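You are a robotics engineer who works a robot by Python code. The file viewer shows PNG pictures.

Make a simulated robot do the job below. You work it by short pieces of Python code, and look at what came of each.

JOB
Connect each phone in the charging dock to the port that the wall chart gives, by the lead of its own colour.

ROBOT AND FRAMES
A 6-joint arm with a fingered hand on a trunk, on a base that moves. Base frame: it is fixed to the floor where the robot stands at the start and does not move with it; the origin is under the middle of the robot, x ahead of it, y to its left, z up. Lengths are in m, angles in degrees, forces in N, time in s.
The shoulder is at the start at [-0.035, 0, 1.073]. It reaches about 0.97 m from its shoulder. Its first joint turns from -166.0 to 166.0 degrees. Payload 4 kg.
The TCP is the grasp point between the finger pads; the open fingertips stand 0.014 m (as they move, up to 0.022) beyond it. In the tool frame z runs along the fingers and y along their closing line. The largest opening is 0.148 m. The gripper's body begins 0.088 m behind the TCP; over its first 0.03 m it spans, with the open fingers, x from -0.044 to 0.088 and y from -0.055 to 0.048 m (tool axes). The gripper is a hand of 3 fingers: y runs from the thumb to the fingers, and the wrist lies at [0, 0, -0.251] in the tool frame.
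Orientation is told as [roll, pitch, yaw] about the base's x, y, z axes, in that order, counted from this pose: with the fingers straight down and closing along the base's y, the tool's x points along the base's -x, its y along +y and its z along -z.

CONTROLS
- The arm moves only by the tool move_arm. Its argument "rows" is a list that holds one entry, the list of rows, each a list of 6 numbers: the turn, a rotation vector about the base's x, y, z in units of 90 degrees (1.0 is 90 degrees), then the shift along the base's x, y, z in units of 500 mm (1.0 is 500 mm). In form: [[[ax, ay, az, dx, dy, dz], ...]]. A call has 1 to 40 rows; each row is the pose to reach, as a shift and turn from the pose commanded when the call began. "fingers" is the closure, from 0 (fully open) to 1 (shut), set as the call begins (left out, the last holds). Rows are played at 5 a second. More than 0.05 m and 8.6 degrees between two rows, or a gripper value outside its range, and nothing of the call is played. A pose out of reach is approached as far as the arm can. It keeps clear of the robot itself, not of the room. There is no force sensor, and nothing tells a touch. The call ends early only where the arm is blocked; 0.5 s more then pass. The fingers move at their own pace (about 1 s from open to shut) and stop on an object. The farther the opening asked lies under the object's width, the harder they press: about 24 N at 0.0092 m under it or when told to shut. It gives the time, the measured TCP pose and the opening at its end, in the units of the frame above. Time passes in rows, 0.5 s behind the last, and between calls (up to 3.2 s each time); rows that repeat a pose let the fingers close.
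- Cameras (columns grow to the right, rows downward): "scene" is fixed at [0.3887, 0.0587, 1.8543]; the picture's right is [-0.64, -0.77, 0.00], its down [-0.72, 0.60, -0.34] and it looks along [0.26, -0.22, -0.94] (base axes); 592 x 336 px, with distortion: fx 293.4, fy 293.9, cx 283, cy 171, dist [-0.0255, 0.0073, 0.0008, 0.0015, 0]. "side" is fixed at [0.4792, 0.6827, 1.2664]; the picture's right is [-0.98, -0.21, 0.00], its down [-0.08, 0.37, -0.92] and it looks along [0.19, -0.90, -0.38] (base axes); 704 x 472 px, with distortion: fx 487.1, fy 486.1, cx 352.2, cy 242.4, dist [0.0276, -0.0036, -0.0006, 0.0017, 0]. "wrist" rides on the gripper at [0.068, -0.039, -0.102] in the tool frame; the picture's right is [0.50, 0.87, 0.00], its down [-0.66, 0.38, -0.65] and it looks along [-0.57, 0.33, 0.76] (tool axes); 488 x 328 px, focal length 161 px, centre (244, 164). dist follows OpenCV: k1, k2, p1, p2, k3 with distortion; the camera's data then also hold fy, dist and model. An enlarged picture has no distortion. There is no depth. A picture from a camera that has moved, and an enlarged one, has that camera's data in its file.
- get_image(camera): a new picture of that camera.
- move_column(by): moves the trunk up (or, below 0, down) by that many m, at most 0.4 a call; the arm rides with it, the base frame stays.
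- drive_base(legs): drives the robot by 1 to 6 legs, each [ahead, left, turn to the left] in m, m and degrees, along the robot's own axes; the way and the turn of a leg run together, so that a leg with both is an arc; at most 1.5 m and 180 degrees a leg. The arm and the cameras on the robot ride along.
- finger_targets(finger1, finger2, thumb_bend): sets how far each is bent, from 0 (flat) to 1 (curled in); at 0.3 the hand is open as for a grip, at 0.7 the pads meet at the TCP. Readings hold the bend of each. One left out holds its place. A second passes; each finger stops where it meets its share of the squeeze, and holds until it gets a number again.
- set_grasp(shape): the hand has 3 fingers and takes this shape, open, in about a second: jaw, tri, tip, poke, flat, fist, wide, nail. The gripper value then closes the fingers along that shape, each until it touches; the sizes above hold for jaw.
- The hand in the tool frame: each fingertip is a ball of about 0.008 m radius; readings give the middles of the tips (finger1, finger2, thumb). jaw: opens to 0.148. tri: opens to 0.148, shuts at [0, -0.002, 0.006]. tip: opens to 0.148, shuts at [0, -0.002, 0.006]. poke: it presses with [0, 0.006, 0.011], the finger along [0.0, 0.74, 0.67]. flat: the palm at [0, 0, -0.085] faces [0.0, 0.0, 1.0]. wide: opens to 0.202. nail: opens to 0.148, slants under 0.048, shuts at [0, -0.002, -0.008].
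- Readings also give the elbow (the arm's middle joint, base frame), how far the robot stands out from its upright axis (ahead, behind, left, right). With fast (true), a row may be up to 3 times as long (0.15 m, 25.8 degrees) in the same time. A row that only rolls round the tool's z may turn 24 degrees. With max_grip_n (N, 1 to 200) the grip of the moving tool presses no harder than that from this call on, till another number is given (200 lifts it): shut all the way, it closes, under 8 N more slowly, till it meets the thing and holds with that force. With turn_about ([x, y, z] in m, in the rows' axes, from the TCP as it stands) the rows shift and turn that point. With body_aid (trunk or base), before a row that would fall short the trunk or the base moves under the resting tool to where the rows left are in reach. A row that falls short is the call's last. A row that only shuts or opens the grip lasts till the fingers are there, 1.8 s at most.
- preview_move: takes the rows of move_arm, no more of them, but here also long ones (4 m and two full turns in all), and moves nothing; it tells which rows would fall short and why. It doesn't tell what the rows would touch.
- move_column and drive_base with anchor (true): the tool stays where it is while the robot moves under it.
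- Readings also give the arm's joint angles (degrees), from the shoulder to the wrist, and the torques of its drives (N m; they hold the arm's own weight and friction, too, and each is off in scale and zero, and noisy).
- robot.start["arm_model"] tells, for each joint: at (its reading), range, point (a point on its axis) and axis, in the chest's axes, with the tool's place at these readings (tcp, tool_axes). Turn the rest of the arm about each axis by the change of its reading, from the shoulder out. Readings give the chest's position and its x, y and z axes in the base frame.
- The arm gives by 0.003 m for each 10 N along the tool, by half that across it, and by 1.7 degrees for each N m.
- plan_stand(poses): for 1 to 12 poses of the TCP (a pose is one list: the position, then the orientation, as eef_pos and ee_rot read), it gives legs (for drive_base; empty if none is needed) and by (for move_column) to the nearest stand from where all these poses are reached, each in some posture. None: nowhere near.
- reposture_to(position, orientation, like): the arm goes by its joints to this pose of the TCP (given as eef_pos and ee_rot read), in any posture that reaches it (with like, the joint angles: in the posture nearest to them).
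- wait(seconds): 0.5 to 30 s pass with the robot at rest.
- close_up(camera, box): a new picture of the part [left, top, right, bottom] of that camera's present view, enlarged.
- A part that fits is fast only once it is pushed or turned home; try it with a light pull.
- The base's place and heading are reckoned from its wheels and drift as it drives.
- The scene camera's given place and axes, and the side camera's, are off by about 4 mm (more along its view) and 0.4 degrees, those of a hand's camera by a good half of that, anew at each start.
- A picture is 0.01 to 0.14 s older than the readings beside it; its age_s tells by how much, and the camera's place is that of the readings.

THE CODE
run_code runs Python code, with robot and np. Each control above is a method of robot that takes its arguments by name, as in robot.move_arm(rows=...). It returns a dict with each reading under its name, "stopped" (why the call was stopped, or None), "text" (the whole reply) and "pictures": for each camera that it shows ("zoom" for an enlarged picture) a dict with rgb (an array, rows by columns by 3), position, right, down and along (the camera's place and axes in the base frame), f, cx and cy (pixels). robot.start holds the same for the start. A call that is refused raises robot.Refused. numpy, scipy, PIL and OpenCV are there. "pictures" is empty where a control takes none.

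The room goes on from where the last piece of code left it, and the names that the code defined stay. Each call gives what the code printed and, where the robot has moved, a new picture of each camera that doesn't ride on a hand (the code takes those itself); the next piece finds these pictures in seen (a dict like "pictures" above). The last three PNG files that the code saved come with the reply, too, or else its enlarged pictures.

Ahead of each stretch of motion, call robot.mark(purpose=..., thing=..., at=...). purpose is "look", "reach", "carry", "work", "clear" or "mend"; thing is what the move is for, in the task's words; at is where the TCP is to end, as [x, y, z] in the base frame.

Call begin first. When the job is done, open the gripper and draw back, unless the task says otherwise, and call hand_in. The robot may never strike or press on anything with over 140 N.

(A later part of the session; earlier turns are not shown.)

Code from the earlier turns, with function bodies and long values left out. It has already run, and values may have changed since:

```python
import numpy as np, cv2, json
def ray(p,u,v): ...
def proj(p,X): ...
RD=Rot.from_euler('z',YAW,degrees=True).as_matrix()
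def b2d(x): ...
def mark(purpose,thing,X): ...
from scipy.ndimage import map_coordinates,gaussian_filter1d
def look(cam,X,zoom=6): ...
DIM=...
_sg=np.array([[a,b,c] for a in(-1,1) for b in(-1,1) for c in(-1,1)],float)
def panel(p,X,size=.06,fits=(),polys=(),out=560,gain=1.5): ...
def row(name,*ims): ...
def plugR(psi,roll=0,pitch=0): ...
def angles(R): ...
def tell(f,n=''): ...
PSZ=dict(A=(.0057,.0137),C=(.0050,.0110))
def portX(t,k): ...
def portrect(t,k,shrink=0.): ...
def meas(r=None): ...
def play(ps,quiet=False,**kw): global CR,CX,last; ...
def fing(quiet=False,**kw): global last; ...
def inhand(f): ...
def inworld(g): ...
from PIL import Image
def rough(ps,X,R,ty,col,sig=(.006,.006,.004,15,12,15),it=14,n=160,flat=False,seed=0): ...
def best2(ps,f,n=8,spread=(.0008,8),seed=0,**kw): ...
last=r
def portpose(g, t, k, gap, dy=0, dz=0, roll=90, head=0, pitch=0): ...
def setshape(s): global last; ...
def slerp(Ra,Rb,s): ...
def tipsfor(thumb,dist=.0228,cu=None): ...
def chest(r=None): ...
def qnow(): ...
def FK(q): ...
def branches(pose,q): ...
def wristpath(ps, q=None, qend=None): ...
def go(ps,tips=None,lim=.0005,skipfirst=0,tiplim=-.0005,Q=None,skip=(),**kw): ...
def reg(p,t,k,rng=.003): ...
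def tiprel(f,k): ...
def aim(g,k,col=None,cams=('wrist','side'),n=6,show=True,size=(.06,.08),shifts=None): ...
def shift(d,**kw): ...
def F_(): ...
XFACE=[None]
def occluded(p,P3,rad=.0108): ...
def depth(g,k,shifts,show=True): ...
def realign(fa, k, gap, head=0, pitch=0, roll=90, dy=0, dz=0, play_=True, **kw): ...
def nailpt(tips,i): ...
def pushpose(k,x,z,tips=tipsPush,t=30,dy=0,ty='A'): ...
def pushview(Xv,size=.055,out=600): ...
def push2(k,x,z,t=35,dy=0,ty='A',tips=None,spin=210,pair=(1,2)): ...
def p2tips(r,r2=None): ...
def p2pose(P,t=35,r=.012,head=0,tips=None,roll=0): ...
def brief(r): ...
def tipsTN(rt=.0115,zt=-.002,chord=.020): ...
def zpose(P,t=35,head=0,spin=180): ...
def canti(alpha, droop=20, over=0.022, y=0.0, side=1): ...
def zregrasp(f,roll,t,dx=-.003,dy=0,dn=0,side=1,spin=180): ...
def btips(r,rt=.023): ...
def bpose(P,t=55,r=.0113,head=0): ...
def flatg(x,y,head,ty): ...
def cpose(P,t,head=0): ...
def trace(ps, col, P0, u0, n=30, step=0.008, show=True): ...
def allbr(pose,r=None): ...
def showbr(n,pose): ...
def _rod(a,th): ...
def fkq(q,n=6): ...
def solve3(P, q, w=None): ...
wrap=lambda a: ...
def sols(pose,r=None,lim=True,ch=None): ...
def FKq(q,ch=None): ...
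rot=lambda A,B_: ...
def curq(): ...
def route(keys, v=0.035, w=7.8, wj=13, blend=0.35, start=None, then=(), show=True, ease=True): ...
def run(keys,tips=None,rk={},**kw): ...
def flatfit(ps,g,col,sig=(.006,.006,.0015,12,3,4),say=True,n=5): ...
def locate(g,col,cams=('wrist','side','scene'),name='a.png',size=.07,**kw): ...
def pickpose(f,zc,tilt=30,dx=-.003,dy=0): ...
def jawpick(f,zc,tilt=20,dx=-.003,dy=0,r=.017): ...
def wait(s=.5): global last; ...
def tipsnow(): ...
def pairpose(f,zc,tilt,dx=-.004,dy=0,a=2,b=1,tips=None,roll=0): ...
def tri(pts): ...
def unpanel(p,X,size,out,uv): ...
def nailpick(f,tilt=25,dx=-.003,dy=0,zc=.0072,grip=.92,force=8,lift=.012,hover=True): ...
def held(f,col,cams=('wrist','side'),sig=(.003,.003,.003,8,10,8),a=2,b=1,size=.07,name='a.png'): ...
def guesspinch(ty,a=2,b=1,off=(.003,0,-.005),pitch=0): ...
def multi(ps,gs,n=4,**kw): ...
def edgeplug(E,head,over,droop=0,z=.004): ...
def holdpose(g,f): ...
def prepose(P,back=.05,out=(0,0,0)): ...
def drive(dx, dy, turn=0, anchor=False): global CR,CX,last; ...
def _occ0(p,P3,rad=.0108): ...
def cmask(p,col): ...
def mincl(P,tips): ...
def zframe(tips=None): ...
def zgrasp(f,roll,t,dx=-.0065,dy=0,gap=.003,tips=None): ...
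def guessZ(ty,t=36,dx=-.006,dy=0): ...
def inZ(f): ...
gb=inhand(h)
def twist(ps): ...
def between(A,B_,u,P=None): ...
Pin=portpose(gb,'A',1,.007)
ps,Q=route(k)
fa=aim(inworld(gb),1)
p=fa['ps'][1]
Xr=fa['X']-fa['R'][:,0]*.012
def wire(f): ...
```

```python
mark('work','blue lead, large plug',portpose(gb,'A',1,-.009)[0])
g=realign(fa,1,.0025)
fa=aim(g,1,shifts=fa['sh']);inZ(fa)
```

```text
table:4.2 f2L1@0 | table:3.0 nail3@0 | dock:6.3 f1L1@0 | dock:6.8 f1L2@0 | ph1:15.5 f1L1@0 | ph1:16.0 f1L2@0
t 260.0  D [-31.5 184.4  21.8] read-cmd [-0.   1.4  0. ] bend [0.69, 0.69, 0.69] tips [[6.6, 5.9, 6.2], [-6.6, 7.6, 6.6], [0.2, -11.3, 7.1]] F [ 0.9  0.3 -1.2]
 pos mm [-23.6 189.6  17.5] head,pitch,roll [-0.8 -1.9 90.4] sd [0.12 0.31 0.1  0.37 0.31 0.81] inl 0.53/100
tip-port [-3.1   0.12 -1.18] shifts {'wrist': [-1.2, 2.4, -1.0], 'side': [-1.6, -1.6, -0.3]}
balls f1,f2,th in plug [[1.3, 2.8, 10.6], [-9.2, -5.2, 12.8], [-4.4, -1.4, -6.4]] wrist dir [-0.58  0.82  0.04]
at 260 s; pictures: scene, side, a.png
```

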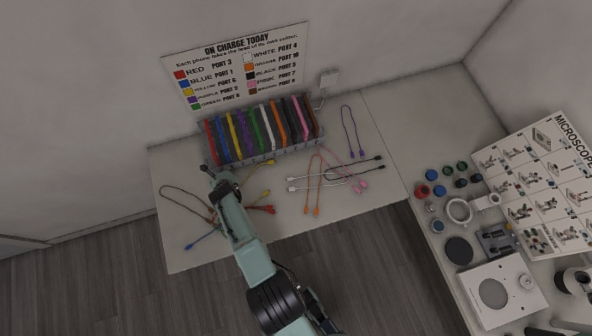

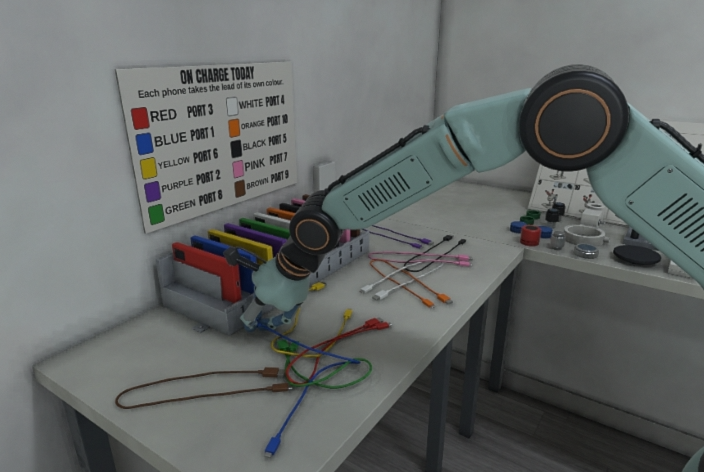

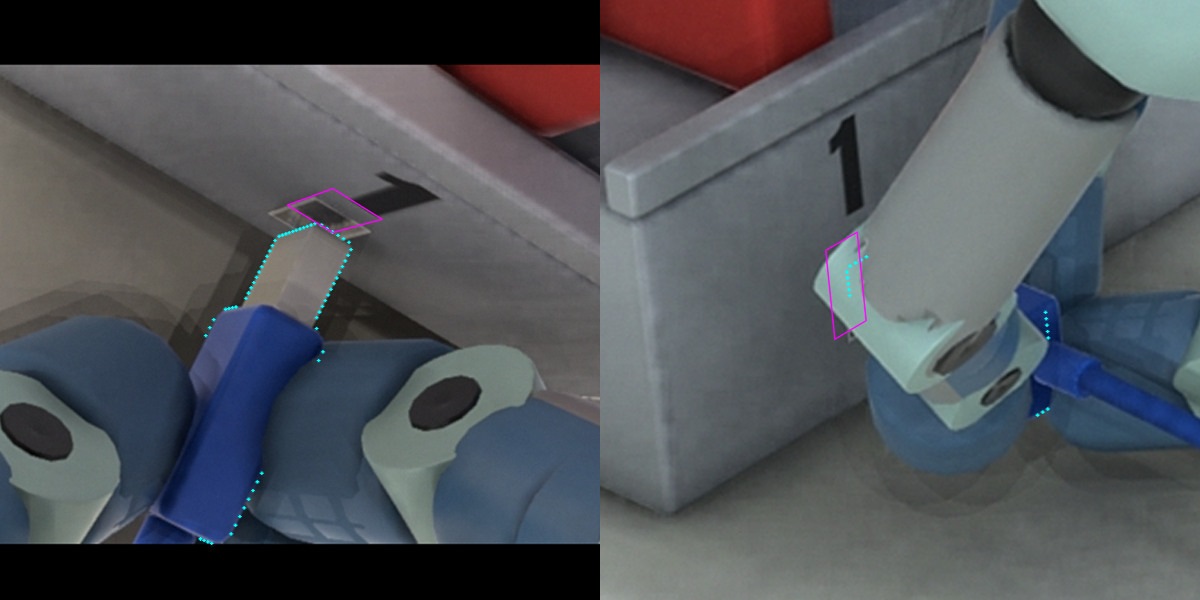

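```python
def hp(p):
    if 'hp' not in p:
        g=np.log(cv2.GaussianBlur(p['rgb'].astype(np.float32).mean(2),(0,0),.8)+8);p['hp']=g-cv2.GaussianBlur(g,(0,0),5)
    return p['hp']
def plughull(p,f,m=.0012):
    d=f['d'];C=np.vstack([_sg*(np.array(d[:3])/2+m),_sg*(np.array(d[3:6])/2+m)+[d[0]/2+d[3]/2,0,0],_sg*[.02,.003,.003]-[d[0]/2+.02,0,0]])
    im=np.zeros(p['rgb'].shape[:2],np.uint8)
    for j in range(3): cv2.fillConvexPoly(im,cv2.convexHull(np.round(proj(p,f['X']+C[8*j:8*j+8]@f['R'].T)).astype(np.int32)),1)
    return im
def seen3(p,P3,f,m=.0012):
    q=proj(p,P3);H,W=p['rgb'].shape[:2];ok=(q[:,0]>4)&(q[:,0]<W-5)&(q[:,1]>4)&(q[:,1]<H-5);xf=XFACE[0];XFACE[0]=None;ok&=~occluded(p,P3,.0118);XFACE[0]=xf
    if f is not None: qi=np.clip(q.round().astype(int),0,[W-1,H-1]);ok&=plughull(p,f,m)[qi[:,1],qi[:,0]]==0
    return q,ok
def facetpl(p,t,k,f):
    w,h_=np.array(PSZ[t])/2
    ys,zs=(np.arange(-.010,.0101,.0002),np.arange(-.010,.026,.0003)) if t=='A' else (np.arange(-.0075,.00751,.00015),np.arange(-.016,.016,.0002))
    G=np.stack(np.meshgrid(ys,zs),-1).reshape(-1,2);G=G[~((np.abs(G[:,0])<w-.0005)&(np.abs(G[:,1])<h_-.0005))]
    P3=portX(t,k)+np.c_[np.zeros(len(G)),G]@RD.T;q,ok=seen3(p,P3,f)
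    return dict(P=P3[ok],v=map_coordinates(hp(p),[q[ok,1],q[ok,0]],order=1),t=t,k=k)
def regtpl(p,tp,f,s0,rng=.0025):
    p0=dict(p,position=p['position']+s0);q,ok=seen3(p0,tp['P'],f,.002);q=q[ok];v=tp['v'][ok]-tp['v'][ok].mean();I=hp(p);P=portX(tp['t'],tp['k']);px=p['f']/np.linalg.norm(p['position']-P)
    def sc(S,st=1):
        o=[]
        for s in S:
            a=map_coordinates(I,[q[::st,1]+s[1],q[::st,0]+s[0]],order=1,mode='nearest');a=a-a.mean();o.append(a@v[::st]/np.linalg.norm(a)/np.linalg.norm(v[::st]))
        return np.array(o)
    n=int(rng*px)+1;a=np.arange(-n,n+1.);S=np.stack(np.meshgrid(a,a),-1).reshape(-1,2);b=S[sc(S,7).argmax()]
    a=np.arange(-1.5,1.51,.25);S=b+np.stack(np.meshgrid(a,a),-1).reshape(-1,2);s1=sc(S,3);b=S[s1.argmax()]
    o,d=ray(p0,*(proj(p0,P)[0]+b));return s0+P-(o+d*((P-o)@d)),s1.max(),ok.sum()
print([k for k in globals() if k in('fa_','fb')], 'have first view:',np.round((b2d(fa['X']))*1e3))
```

```text
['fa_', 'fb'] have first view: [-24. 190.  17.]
at 260 s; pictures: none, as the robot has not moved
```

```python
def gray(p):
    if 'g' not in p: p['g']=np.log(cv2.GaussianBlur(p['rgb'].astype(np.float32).mean(2),(0,0),.6)+8)
    return p['g']
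def rimpts(t,k,e):
    w,h_=np.array(PSZ[t])/2+e;a=np.linspace(-1,1,24);b=np.linspace(-1,1,12)
    w0,h0=np.array(PSZ[t])/2-.0005
    G=np.vstack([np.c_[np.full(24,s*w),a*h0] for s in(-1,1)]+[np.c_[b*w0,np.full(12,s*h_)] for s in(-1,1)])
    return portX(t,k)+np.c_[np.zeros(len(G)),G]@RD.T
for p in (fa['ps'][0],):
    Xp=portX('A',1);row('a.png',panel(p,Xp,.03,out=700,gain=2.2),panel(look('wrist',portX('A',2),6),portX('A',2),.03,out=700,gain=2.2))
pf=look('wrist',portX('A',2),1.8);Image.fromarray(panel(pf,portX('A',2),.2,polys=[portrect(t,k) for t in 'AC' for k in (1,2,3,4)],out=1000,gain=1.8)).save('b.png')
```

```text
at 260 s; pictures: a.png, b.png
```

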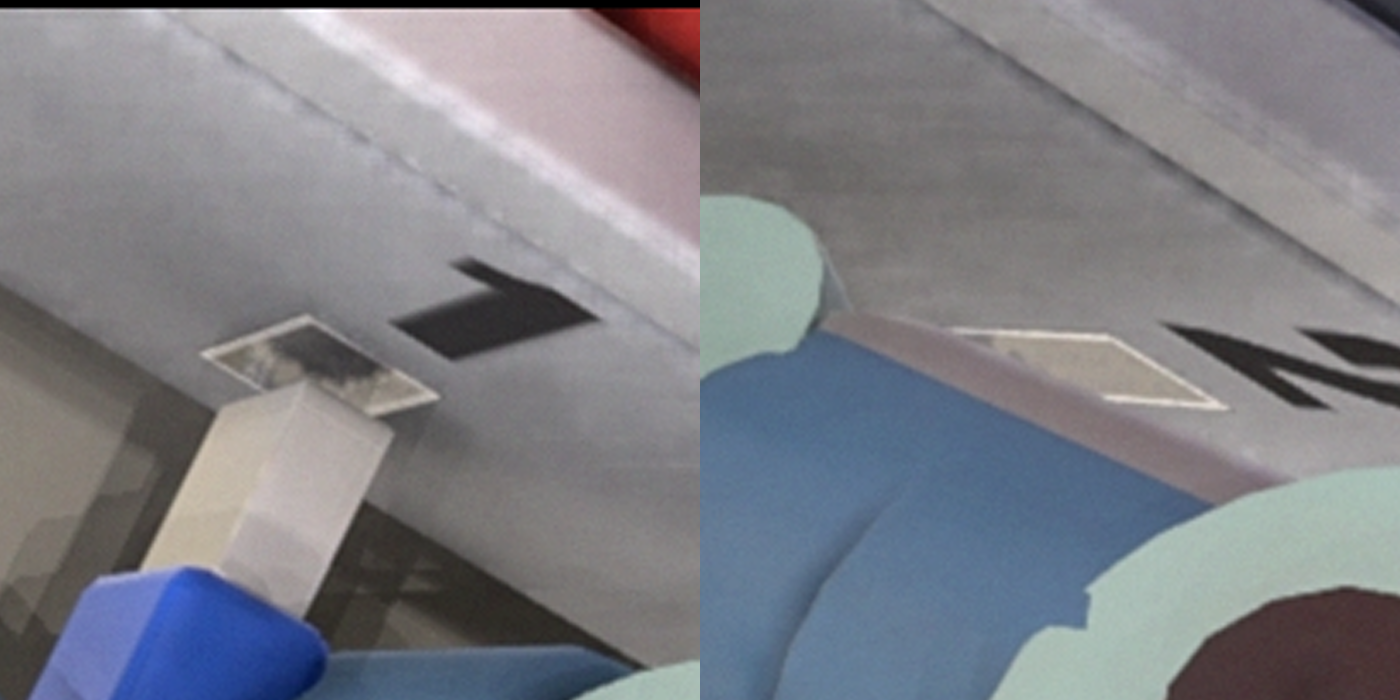

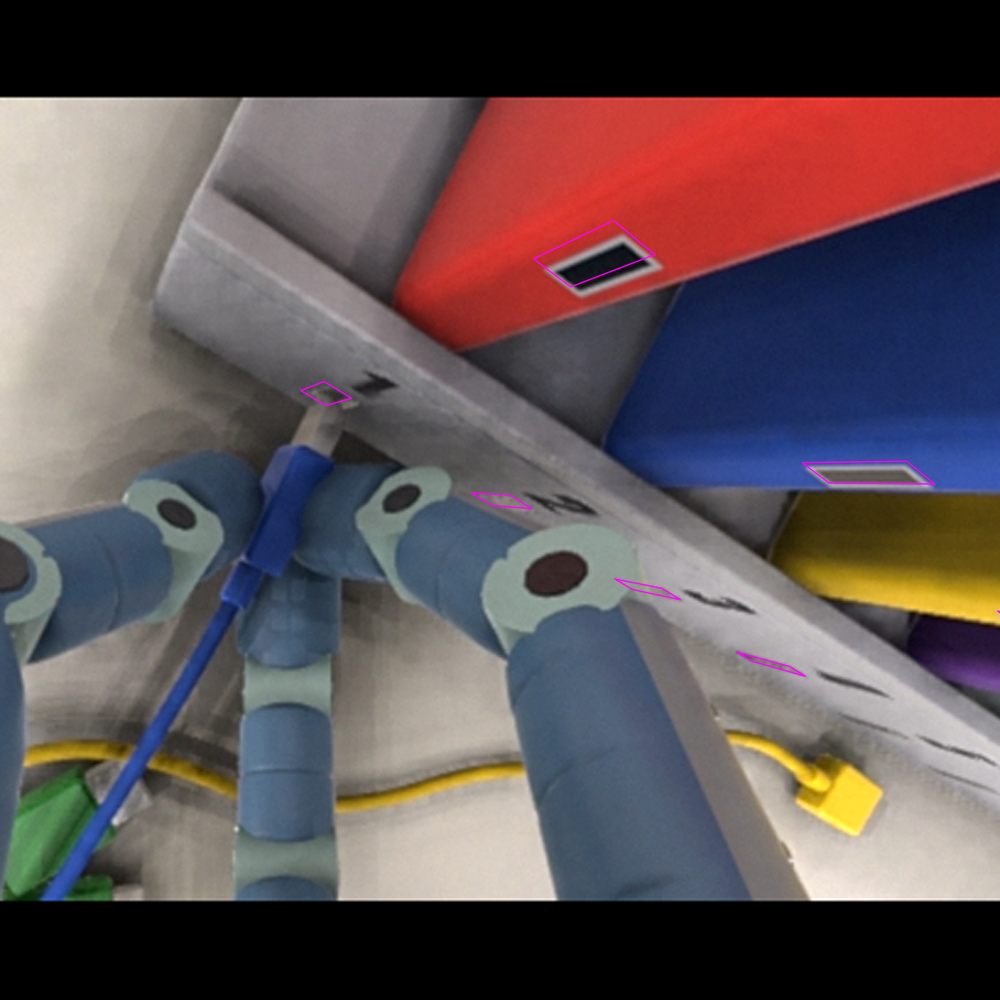

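```python
RIME={'A':.00015,'C':-.0004}
def rimfit(p,t,k,f=None,s0=None,rng=.0035):
    s0=np.zeros(3) if s0 is None else s0;p0=dict(p,position=p['position']+s0);P=portX(t,k);px=p['f']/np.linalg.norm(p0['position']-P)
    P3=rimpts(t,k,RIME[t]);q,ok=seen3(p0,P3,None if f is None else f,.0006);N=proj(p0,rimpts(t,k,RIME[t]+.0003))-q
    E=np.zeros_like(q)
    for a,b in ((0,24),(24,48),(48,60),(60,72)): e=q[b-1]-q[a];n=np.array([e[1],-e[0]])/np.linalg.norm(e);E[a:b]=n
    if ok.sum()<22: return None,0,ok.sum()
    q,E=q[ok],E[ok];I=gray(p);w=max(2.,(.00042 if t=='A' else .0008)*px)
    def sc(S):
        G=q[None]+S[:,None];v=[map_coordinates(I,[G[...,1]+s*w*E[:,1],G[...,0]+s*w*E[:,0]],order=1,mode='nearest') for s in(-1,0,1)]
        return np.clip(v[1]-np.maximum(v[0],v[2])*.75-np.minimum(v[0],v[2])*.25,-.1,.3).mean(1)
    n=int(rng*px)+1;a=np.arange(-n,n+1.);S=np.stack(np.meshgrid(a,a),-1).reshape(-1,2);b=S[sc(S).argmax()]
    a=np.arange(-1.5,1.51,.125);S=b+np.stack(np.meshgrid(a,a),-1).reshape(-1,2);s1=sc(S);b=S[s1.argmax()]
    o,d=ray(p0,*(proj(p0,P)[0]+b));return s0+P-(o+d*((P-o)@d)),s1.max(),ok.sum()
def aim(g,k,cams=('wrist','side'),n=6,show=True,size=(.05,.06),s0=None,col=None,name='a.png',sig=(.002,.002,.002,.1,.1,.1)):
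    # g: the plug as the hand's readings place it
    t=g['ty'];Xv=(g['X']+portX(t,k))/2;p=look('wrist',Xv,4.6)
    if col: g=rough([p],g['X'],g['R'],t,col,(.0015,.0015,.0015,5,5,5))
    g1=best2([p],g,n=4,spread=(.0006,3),sig=(.0012,.0012,.0012,.1,.1,.1));s0=np.zeros(3) if s0 is None else s0
    s,sc_,nn=rimfit(p,t,k,dict(g1,X=g1['X']+s0),s0)
    if s is None or sc_<.04: print('  rim not found',sc_,nn);s=s0
    ps=[dict(p,position=p['position']+s)]+[look(c,Xv,6) for c in cams[1:]]
    f=best2(ps,dict(g1,X=g1['X']+s),n=n,spread=(.0005,2),off=.00025,sig=sig);tell(f)
    print('tip-port',(tiprel(f,k)*1e3).round(2),'shift',(s@RD*1e3).round(1),'rim %.2f/%d'%(sc_,nn))
    if show: row(name,*[panel(q,Xv,s_,[f],[portrect(t,k)]+(wire(f) if i else []),out=600,gain=1.9) for i,(q,s_) in enumerate(zip(ps,list(size)+[.06]))])
    f['sh']={'wrist':s};f['ps']=ps;f['g']=inhand(dict(f,X=f['X']-s));return f
fa=aim(g,1);inZ(inworld(fa['g']))
```

```text
pos mm [-22.  188.5  17.6] head,pitch,roll [-0.4 -1.  90.5] sd [0.08 0.32 0.1  0.38 0.21 0.59] inl 0.72/97
tip-port [-1.52 -0.75 -0.79] shift [ 0.2  1.6 -0.4] rim 0.19/52
balls f1,f2,th in plug [[-0.1, 2.3, 8.1], [-10.7, -5.5, 10.2], [-5.7, -1.8, -9.0]] wrist dir [-0.57  0.82  0.04]
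at 260 s; pictures: a.png
```

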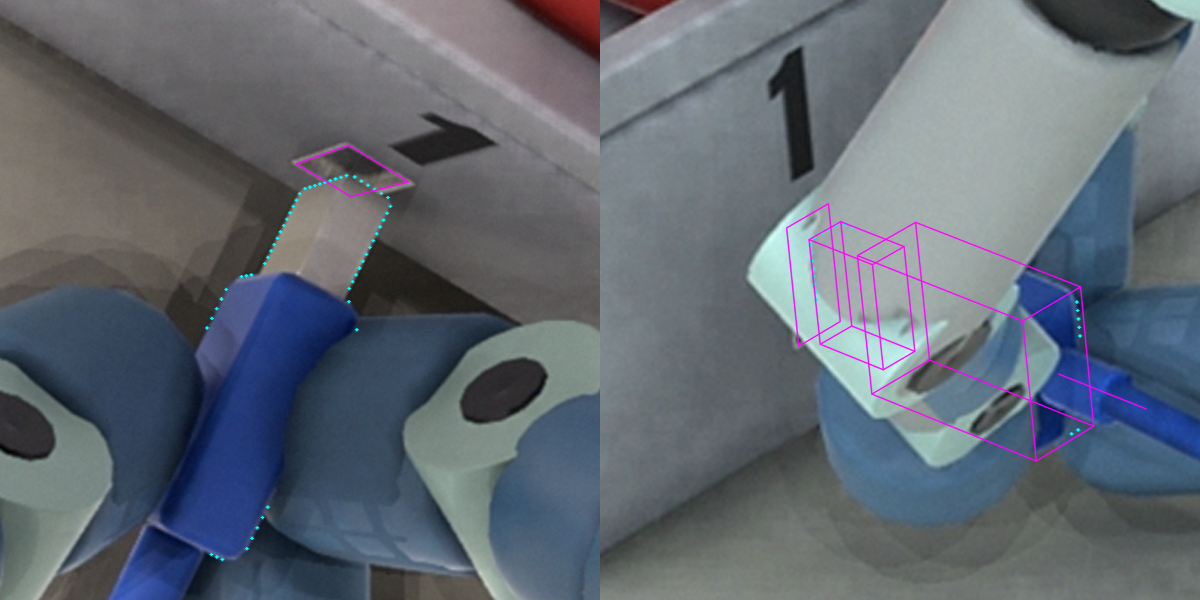

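```python
def gapnow(g,k,show=True,name='a.png',size=.05):
    # how far the plug's tip is inside, from the wrist camera; g: in-hand pose
    f=inworld(g);t=f['ty'];Xv=(f['X']+portX(t,k))/2;p=look('wrist',Xv,4.6)
    XFACE[0]=b2d(portX(t,k))[0];s0=SH[0]
    try:
        p0=dict(p,position=p['position']+s0);h=best2([p0],dict(f,X=f['X']+s0),n=6,spread=(.0012,2),sig=(.003,.0005,.0012,.05,.05,.05))
    finally: XFACE[0]=None
    s,sc_,nn=rimfit(p,t,k,h,s0,.005)
    if s is None or sc_<.05: print('  rim not found',sc_,nn);s=s0
    h=dict(h,X=h['X']+s-s0);p1=dict(p,position=p['position']+s);SH[0]=s
    print('tip-port',(tiprel(h,k)*1e3).round(1),angles(h['R']).round(1),'shift',(s@RD*1e3).round(1),'inl %.2f rim %.2f/%d'%(h['inl'],sc_,nn))
    if show: row(name,panel(p1,Xv,size,[h],[portrect(t,k)],out=600,gain=1.9),panel(look('side',Xv,6),Xv,.07,out=600,gain=1.9))
    h['g']=inhand(dict(h,X=h['X']-s));return h
SH=[fa['sh']['wrist']]
tq0=last['joint torques']
X0,R0c=meas()
rows=[(X0+RD@np.array(d),R0c) for d in ([.0005,.0007,.0008],[.002,.0007,.0008],[.004,.0007,.0008],[.0055,.0007,.0008])]
r=play(rows)
h=gapnow(fa['g'],1);inZ(inworld(h['g']))
```

```text
t 261.0  D [-26.  185.1  22.6] read-cmd [-1.2  1.4 -0.8] bend [0.69, 0.69, 0.69] tips [[6.4, 6.5, 5.8], [-6.6, 7.6, 6.6], [0.2, -11.3, 7.1]] F [-3.2  0.5 -1.1]
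  rim not found 0 1
tip-port [ 3.5 -0.2 -0. ] [-0.7 -0.6 90.9] shift [ 0.2  1.6 -0.4] inl 0.72 rim 0.00/1
balls f1,f2,th in plug [[0.1, 2.8, 8.6], [-10.2, -5.2, 10.2], [-5.3, -1.6, -8.9]] wrist dir [-0.56  0.83  0.04]
at 261 s; pictures: scene, side, a.png
```

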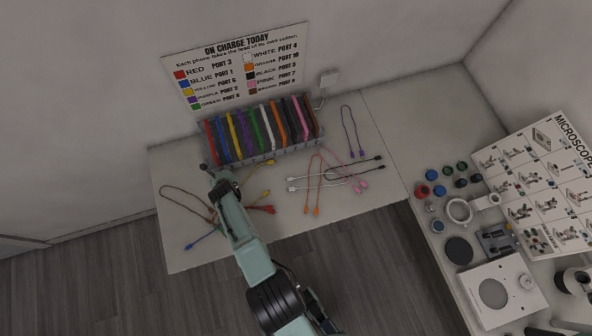

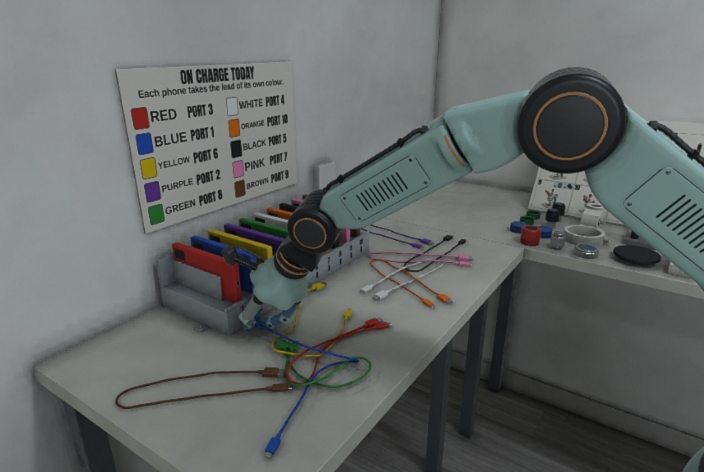

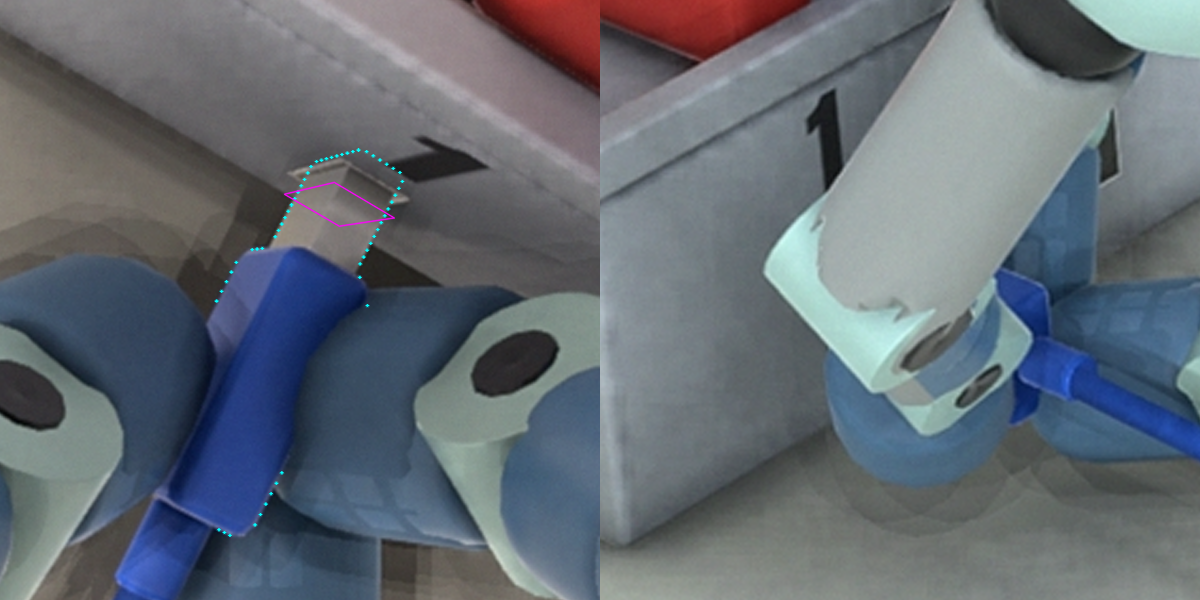

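```python
def shortplug(f,k,extra=.0005):
    d=f['d'].copy();d[3]=np.clip(d[3]-max(0,tiprel(f,k)[0]+extra),.0003,None);return dict(f,d=d)
TPL=[facetpl(fa['ps'][0],'A',1,fa)]
def gapnow(g,k,show=True,name='a.png',size=.05):
    f=inworld(g);t=f['ty'];Xv=(f['X']+portX(t,k))/2;p=look('wrist',Xv,4.6)
    s,sc_,nn=regtpl(p,TPL[0],shortplug(dict(f,X=f['X']+SH[0]),k),SH[0],.007)
    p1=dict(p,position=p['position']+s);XFACE[0]=b2d(portX(t,k))[0]+.0015
    try: h=best2([p1],dict(f,X=f['X']+s),n=8,spread=(.0012,2),sig=(.003,.0004,.0012,.04,.04,.04))
    finally: XFACE[0]=None
    SH[0]=s
    print('tip-port',(tiprel(h,k)*1e3).round(1),angles(h['R']).round(1),'shift',(s@RD*1e3).round(1),'inl %.2f/%d ncc %.2f/%d'%(h['inl'],h['n'],sc_,nn))
    if show: row(name,panel(p1,Xv,size,[h],[portrect(t,k)],out=600,gain=1.9),panel(look('side',Xv,6),Xv,.07,out=600,gain=1.9))
    h['g']=inhand(dict(h,X=h['X']-s));return h
h=gapnow(fa['g'],1,show=False)
X1,_=meas()
r=play([(X1+RD@np.array([d,0,0]),R0c) for d in (.002,.005)])
h=gapnow(h['g'],1);inZ(inworld(h['g']))
```

```text
tip-port [ 1.4 -0.2 -0.6] [-0.6 -0.4 91.2] shift [-1.9  1.5 -0.8] inl 0.73/52 ncc 0.97/7165
t 261.7  D [-21.  185.1  22.6] read-cmd [-4.   0.3 -0.8] bend [0.7, 0.69, 0.69] tips [[6.4, 6.5, 5.8], [-7.0, 5.9, 5.6], [0.2, -11.3, 7.1]] F [-8.2  0.7 -0.6]
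tip-port [ 4.2 -0.2 -0.6] [-0.7  1.  91.5] shift [-3.6  1.4 -1.1] inl 0.60/42 ncc 0.97/5344
balls f1,f2,th in plug [[0.7, 3.2, 8.8], [-10.8, -3.8, 8.8], [-4.8, -1.2, -8.8]] wrist dir [-0.54  0.84  0.03]
at 262 s; pictures: scene, side, a.png
```

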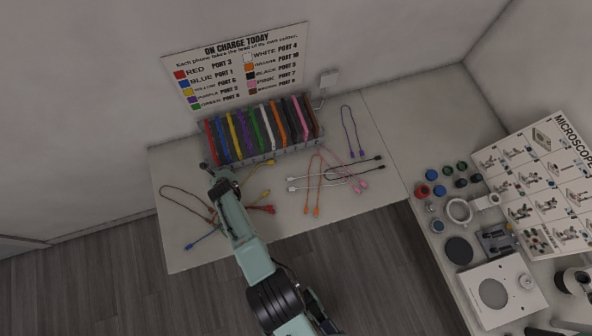

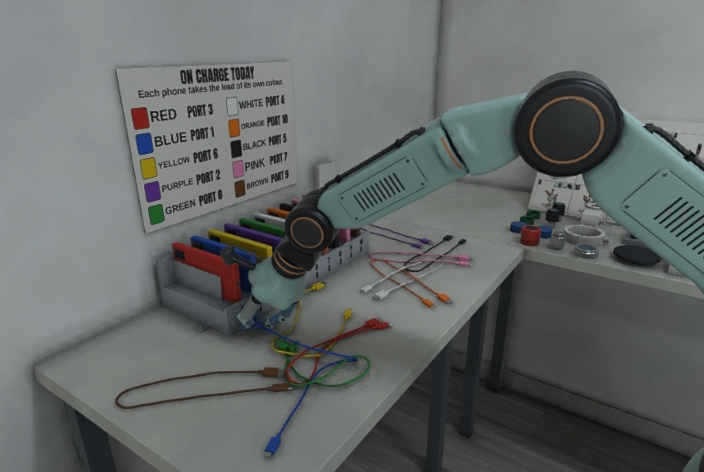

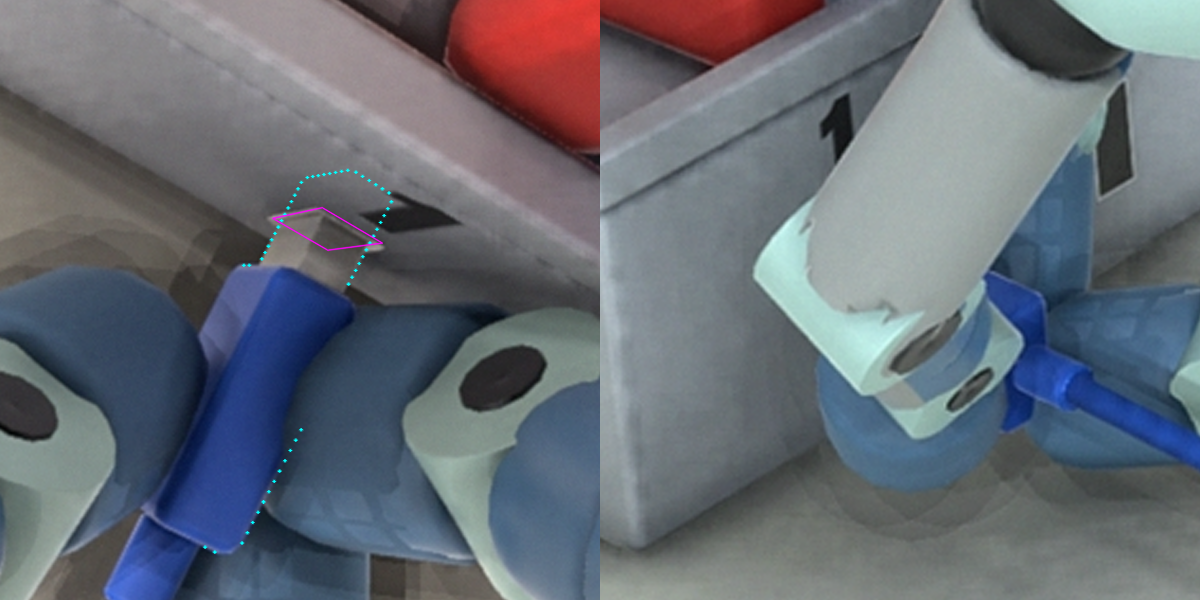

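```python
X1,_=meas()
r=play([(X1+RD@np.array([d,0,0]),R0c) for d in (.0025,.0055)])
h=gapnow(h['g'],1);inZ(inworld(h['g']))
Image.fromarray(panel(look('wrist',portX('A',1),2.2),portX('A',1)+RD@np.array([-.01,-.015,0]),.12,out=800,gain=1.8)).save('b.png')
```

```text
t 262.5  D [-15.5 185.1  22.6] read-cmd [-4.9  1.  -1.1] bend [0.7, 0.68, 0.69] tips [[4.9, 7.0, 6.1], [-9.3, 5.5, 7.0], [0.0, -13.1, 7.9]] F [-10.9   0.4  -0. ]
tip-port [ 8.   0.7 -0.8] [-0.5  0.8 92. ] shift [-4.9  0.5 -1.1] inl 0.67/36 ncc 0.94/1543
balls f1,f2,th in plug [[0.0, 2.4, 11.0], [-11.5, -6.0, 10.2], [-4.1, -1.9, -8.8]] wrist dir [-0.54  0.84  0.02]
at 263 s; pictures: scene, side, a.png, b.png
```

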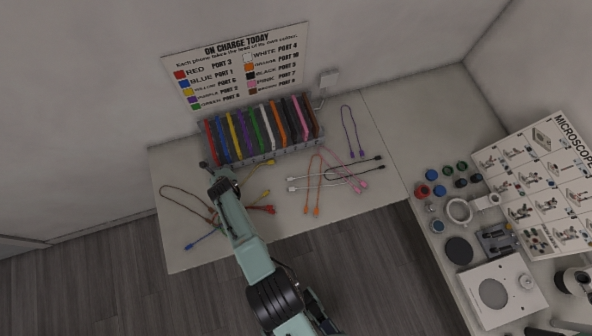

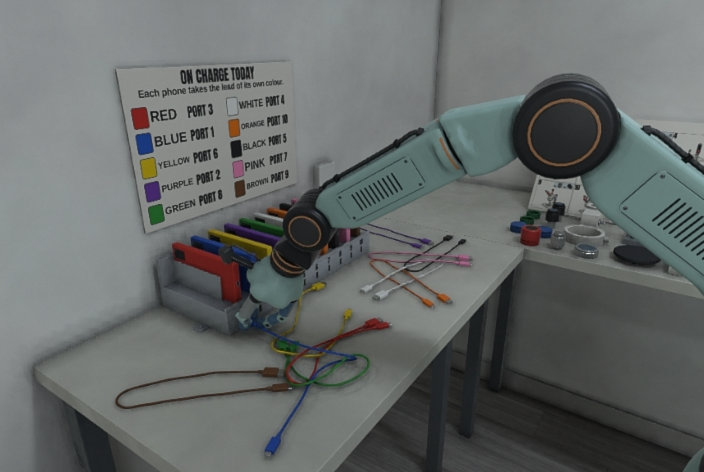

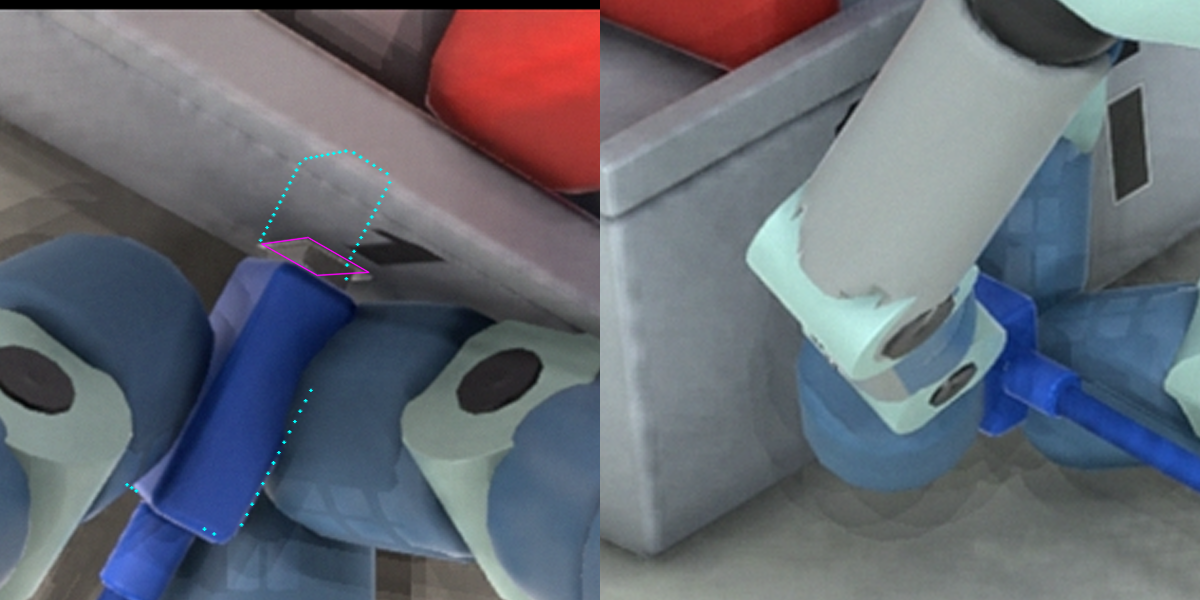

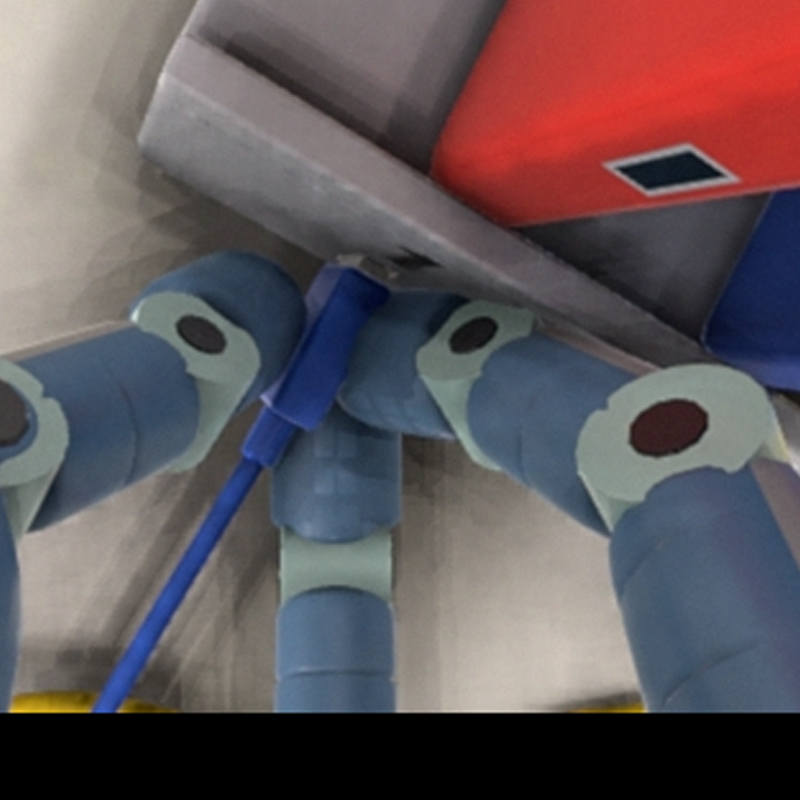

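```python
X1,_=meas()
r=play([(X1+RD@np.array([d,0,0]),R0c) for d in (.002,.0035)])
h=gapnow(h['g'],1,size=.035);inZ(inworld(h['g']))
```

```text
t 263.5  D [-12.  185.1  22.6] read-cmd [-6.  -0.  -0.4] bend [0.71, 0.68, 0.68] tips [[2.2, 5.2, 4.8], [-9.8, 4.8, 7.5], [0.3, -12.4, 7.5]] F [-16.3   0.   -0. ]
tip-port [8.2 0.2 0.9] [-1.   2.8 92.3] shift [-6.3 -0.4 -1.1] inl 0.67/36 ncc 0.97/508
balls f1,f2,th in plug [[-1.1, 1.2, 9.9], [-10.1, -7.2, 10.1], [-2.3, -2.3, -7.6]] wrist dir [-0.51  0.86  0.02]
at 263 s; pictures: scene, side, a.png
```

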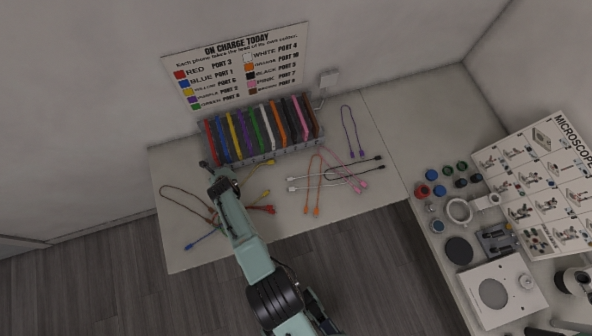

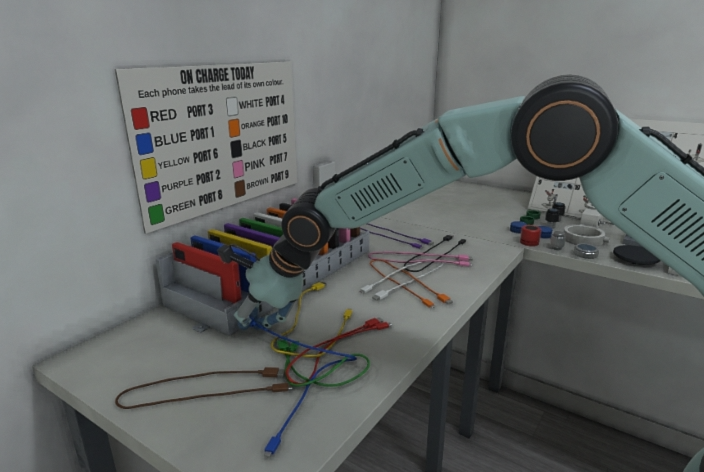

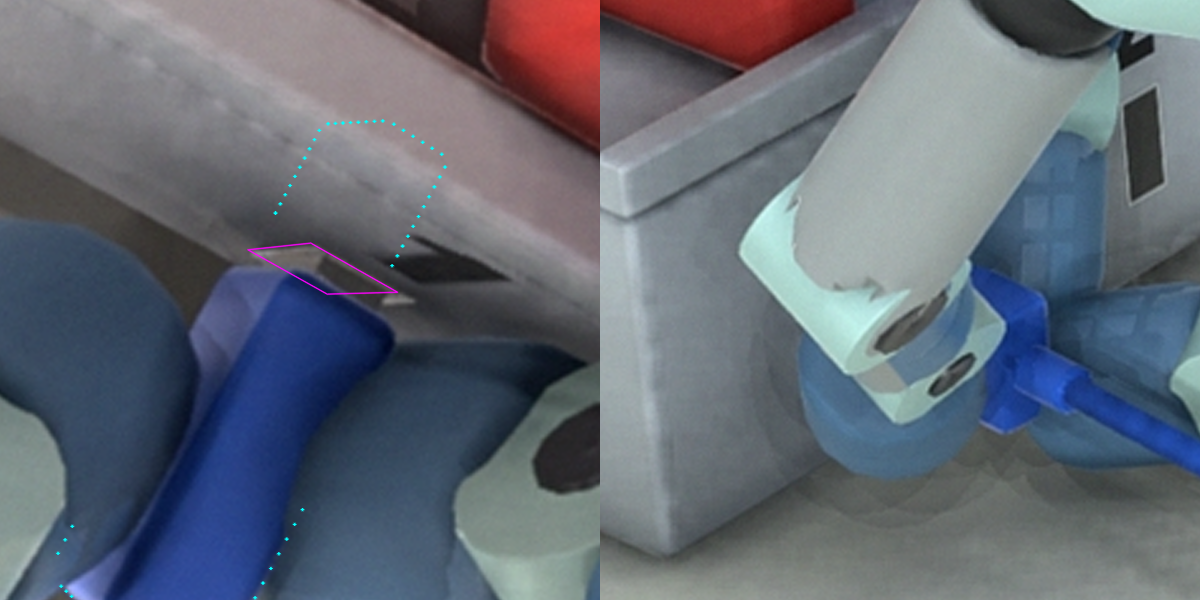

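```python
X1,_=meas()
r=play([(X1+RD@np.array([d,0,0]),R0c) for d in (-.004,-.008)])
r=fing(thumb_bend=.62)
def seat(t,k,col=None,cams=('side','wrist'),name='a.png',s=None):
    d=DIM[t];P=portX(t,k);g=dict(X=P-RD[:,0]*(d[0]/2+.001),R=plugR(0,90),ty=t,d=d);ps=[look(c,g['X'],6 if c!='wrist' else 4.6) for c in cams]
    if 'wrist' in cams and s is not None: i=cams.index('wrist');ps[i]=dict(ps[i],position=ps[i]['position']+s)
    XFACE[0]=b2d(P)[0]+.0017
    try: f=best2(ps,g,n=8,spread=(.0008,1.5),off=.001,sig=(.002,.0004,.0004,.04,.05,.05))
    finally: XFACE[0]=None
    print('seat',t,k,'depth %.1f of %.1f'%(tiprel(f,k)[0]*1e3,d[3]*1e3),(tiprel(f,k)[1:]*1e3).round(1),angles(f['R']).round(1),'inl %.2f/%d'%(f['inl'],f['n']),(f['O'][1:]@RD*1e3).round(1).tolist())
    if name: row(name,*[panel(p,g['X']+RD[:,0]*.004,.045,[dict(f,X=f['X']+f['O'][i])],[portrect(t,k)],out=560,gain=1.9) for i,p in enumerate(ps)])
    return f
fs1=seat('A',1,s=RD@np.array([0,.0015,-.0005]))
```

```text
t 264.2  D [-20.  185.1  22.6] read-cmd [ 0.3  2.4 -1.1] bend [0.7, 0.69, 0.69] tips [[4.3, 6.8, 6.6], [-7.0, 7.1, 6.2], [0.4, -11.4, 7.1]] F [-1.7  1.9 -1.9]
t 265.4  D [-20.  185.1  22.6] read-cmd [-3.   1.2 -1.4] bend [0.7, 0.7, 0.61] tips [[6.4, 3.1, 5.8], [-6.9, 3.6, 6.1], [0.4, -25.2, 6.3]] F [-3.6 -2.5 -2.3]
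seat A 1 depth 9.9 of 9.0 [ 0.  -0.6] [-1.5  1.  88.5] inl 0.31/70 [[0.4, -0.1, -0.0]]
at 266 s; pictures: scene, side, a.png
```

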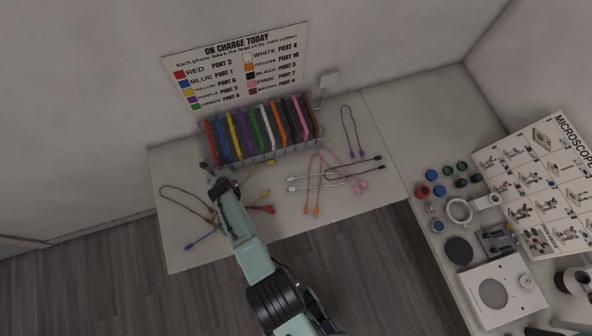

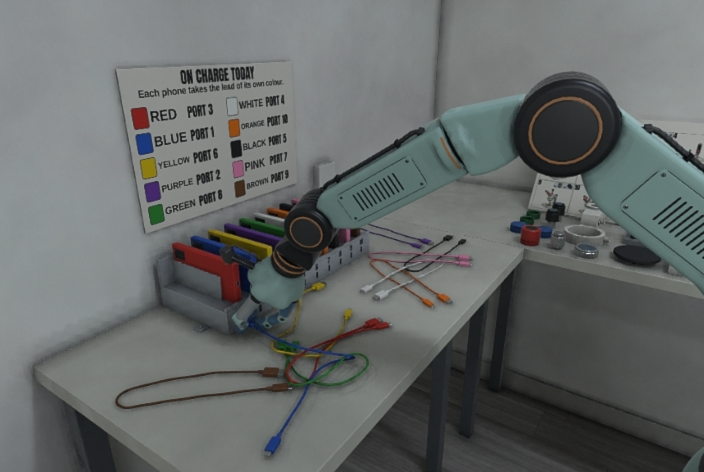

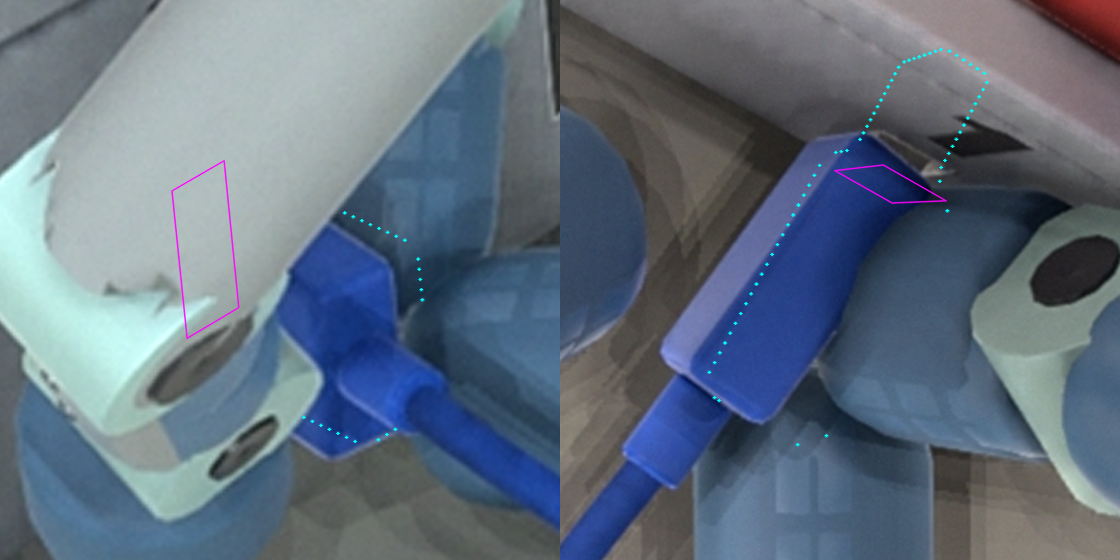

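```python
X1,_=meas()
r=play([(X1+RD@np.array(d),R0c) for d in ([-.001,-.004,0],[-.0055,-.0055,0])])
fs1=seat('A',1,s=RD@np.array([0,.0015,-.0005]))
```

```text
t 266.9  D [-25.5 179.6  22.6] read-cmd [-0.2  0.  -1.2] bend [0.7, 0.7, 0.61] tips [[7.6, 2.8, 7.2], [-6.9, 3.6, 6.1], [0.4, -25.2, 6.3]] F [ 0.8 -0.1  0. ]
seat A 1 depth 7.8 of 9.0 [-2.   0.4] [-5.3  0.  88.5] inl 0.47/80 [[0.4, 0.1, -0.2]]
at 267 s; pictures: scene, side, a.png
```

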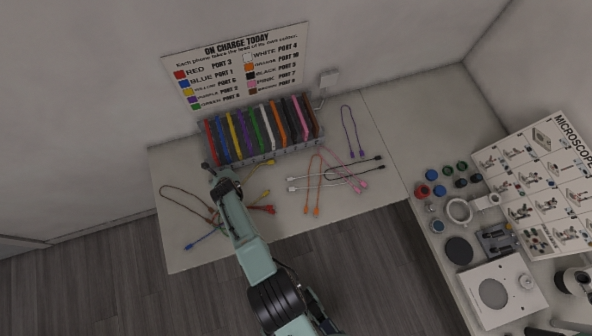

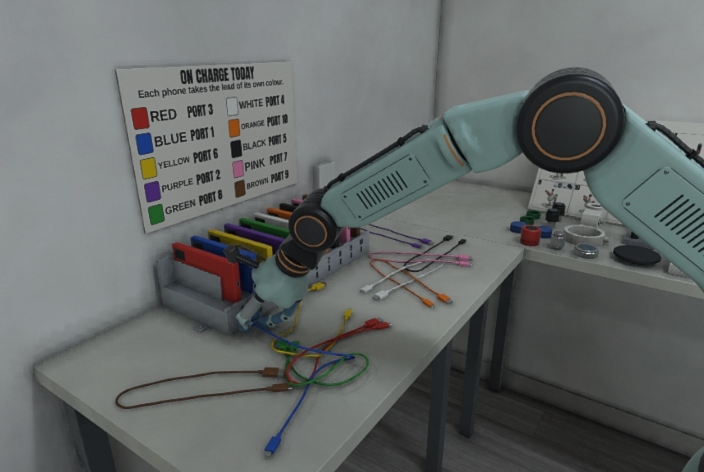

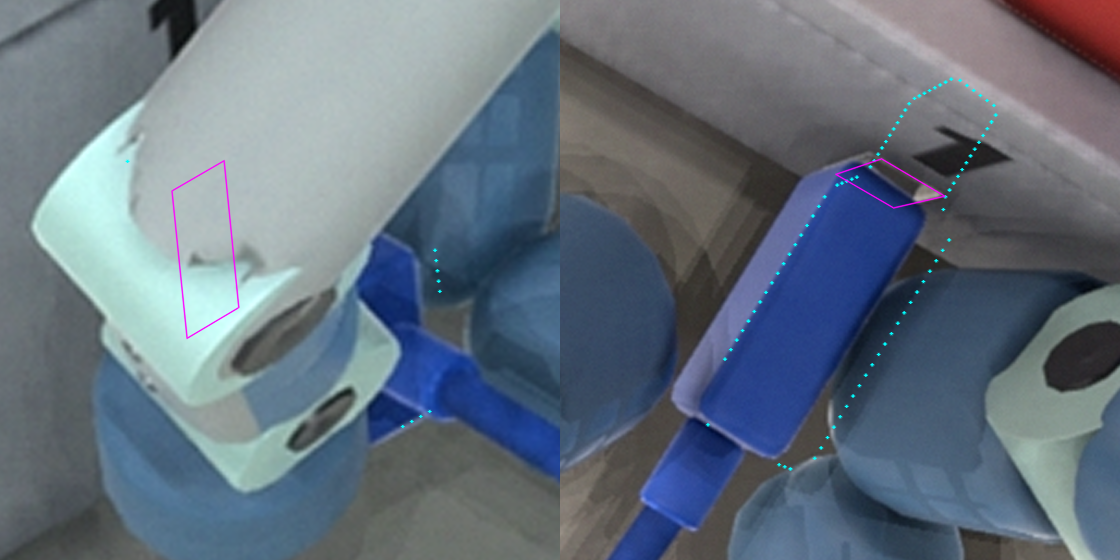

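```python
def seat(t,k,col,cams=('wrist','side'),name='a.png',s=None,tpl=None):
    d=DIM[t];P=portX(t,k);g=dict(X=P-RD[:,0]*(d[0]/2+.001),R=plugR(0,90),ty=t,d=d);ps=[look(c,g['X'],6 if c!='wrist' else 4.6) for c in cams]
    if cams[0]=='wrist':
        s=np.zeros(3) if s is None else s
        if tpl is not None: s,sc_,nn=regtpl(ps[0],tpl,shortplug(g,k),s,.004);print('  shift',(s@RD*1e3).round(1),'ncc %.2f/%d'%(sc_,nn))
        ps[0]=dict(ps[0],position=ps[0]['position']+s);SH[0]=s
    c=rough(ps,g['X'],g['R'],t,col,(.0015,.0015,.001,5,4,3))
    XFACE[0]=b2d(P)[0]+.0017
    try: f=best2(ps,c,n=6,spread=(.0004,1.5),off=.0004,sig=(.001,.0007,.0007,.04,.05,.05))
    finally: XFACE[0]=None
    print('seat',t,k,'depth %.1f of %.1f'%(tiprel(f,k)[0]*1e3,d[3]*1e3),(tiprel(f,k)[1:]*1e3).round(1),angles(f['R']).round(1),'inl %.2f/%d'%(f['inl'],f['n']),(f['O'][1:]@RD*1e3).round(1).tolist(),'rough',(tiprel(c,k)*1e3).round(1))
    if name: row(name,*[panel(p,g['X']+RD[:,0]*.004,.045,[dict(f,X=f['X']+f['O'][i])],[portrect(t,k)],out=560,gain=1.9) for i,p in enumerate(ps)])
    return f
fs1=seat('A',1,'blue',s=RD@np.array([0,.0015,-.0005]),tpl=TPL[0]);inZ(dict(fs1,X=fs1['X']-SH[0]))
```

```text
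shift [-0.   0.8 -0.3] ncc 0.97/6041
seat A 1 depth 8.1 of 9.0 [-2.4  1.2] [-8.4  2.5 81. ] inl 0.36/72 [[0.0, -0.0, 0.0]] rough [ 7.6 -2.3  1.1]
balls f1,f2,th in plug [[-1.1, 0.3, 12.2], [-13.7, -6.6, 14.1], [-12.8, 2.4, -14.2]] wrist dir [-0.5   0.83  0.25]
at 267 s; pictures: a.png
```

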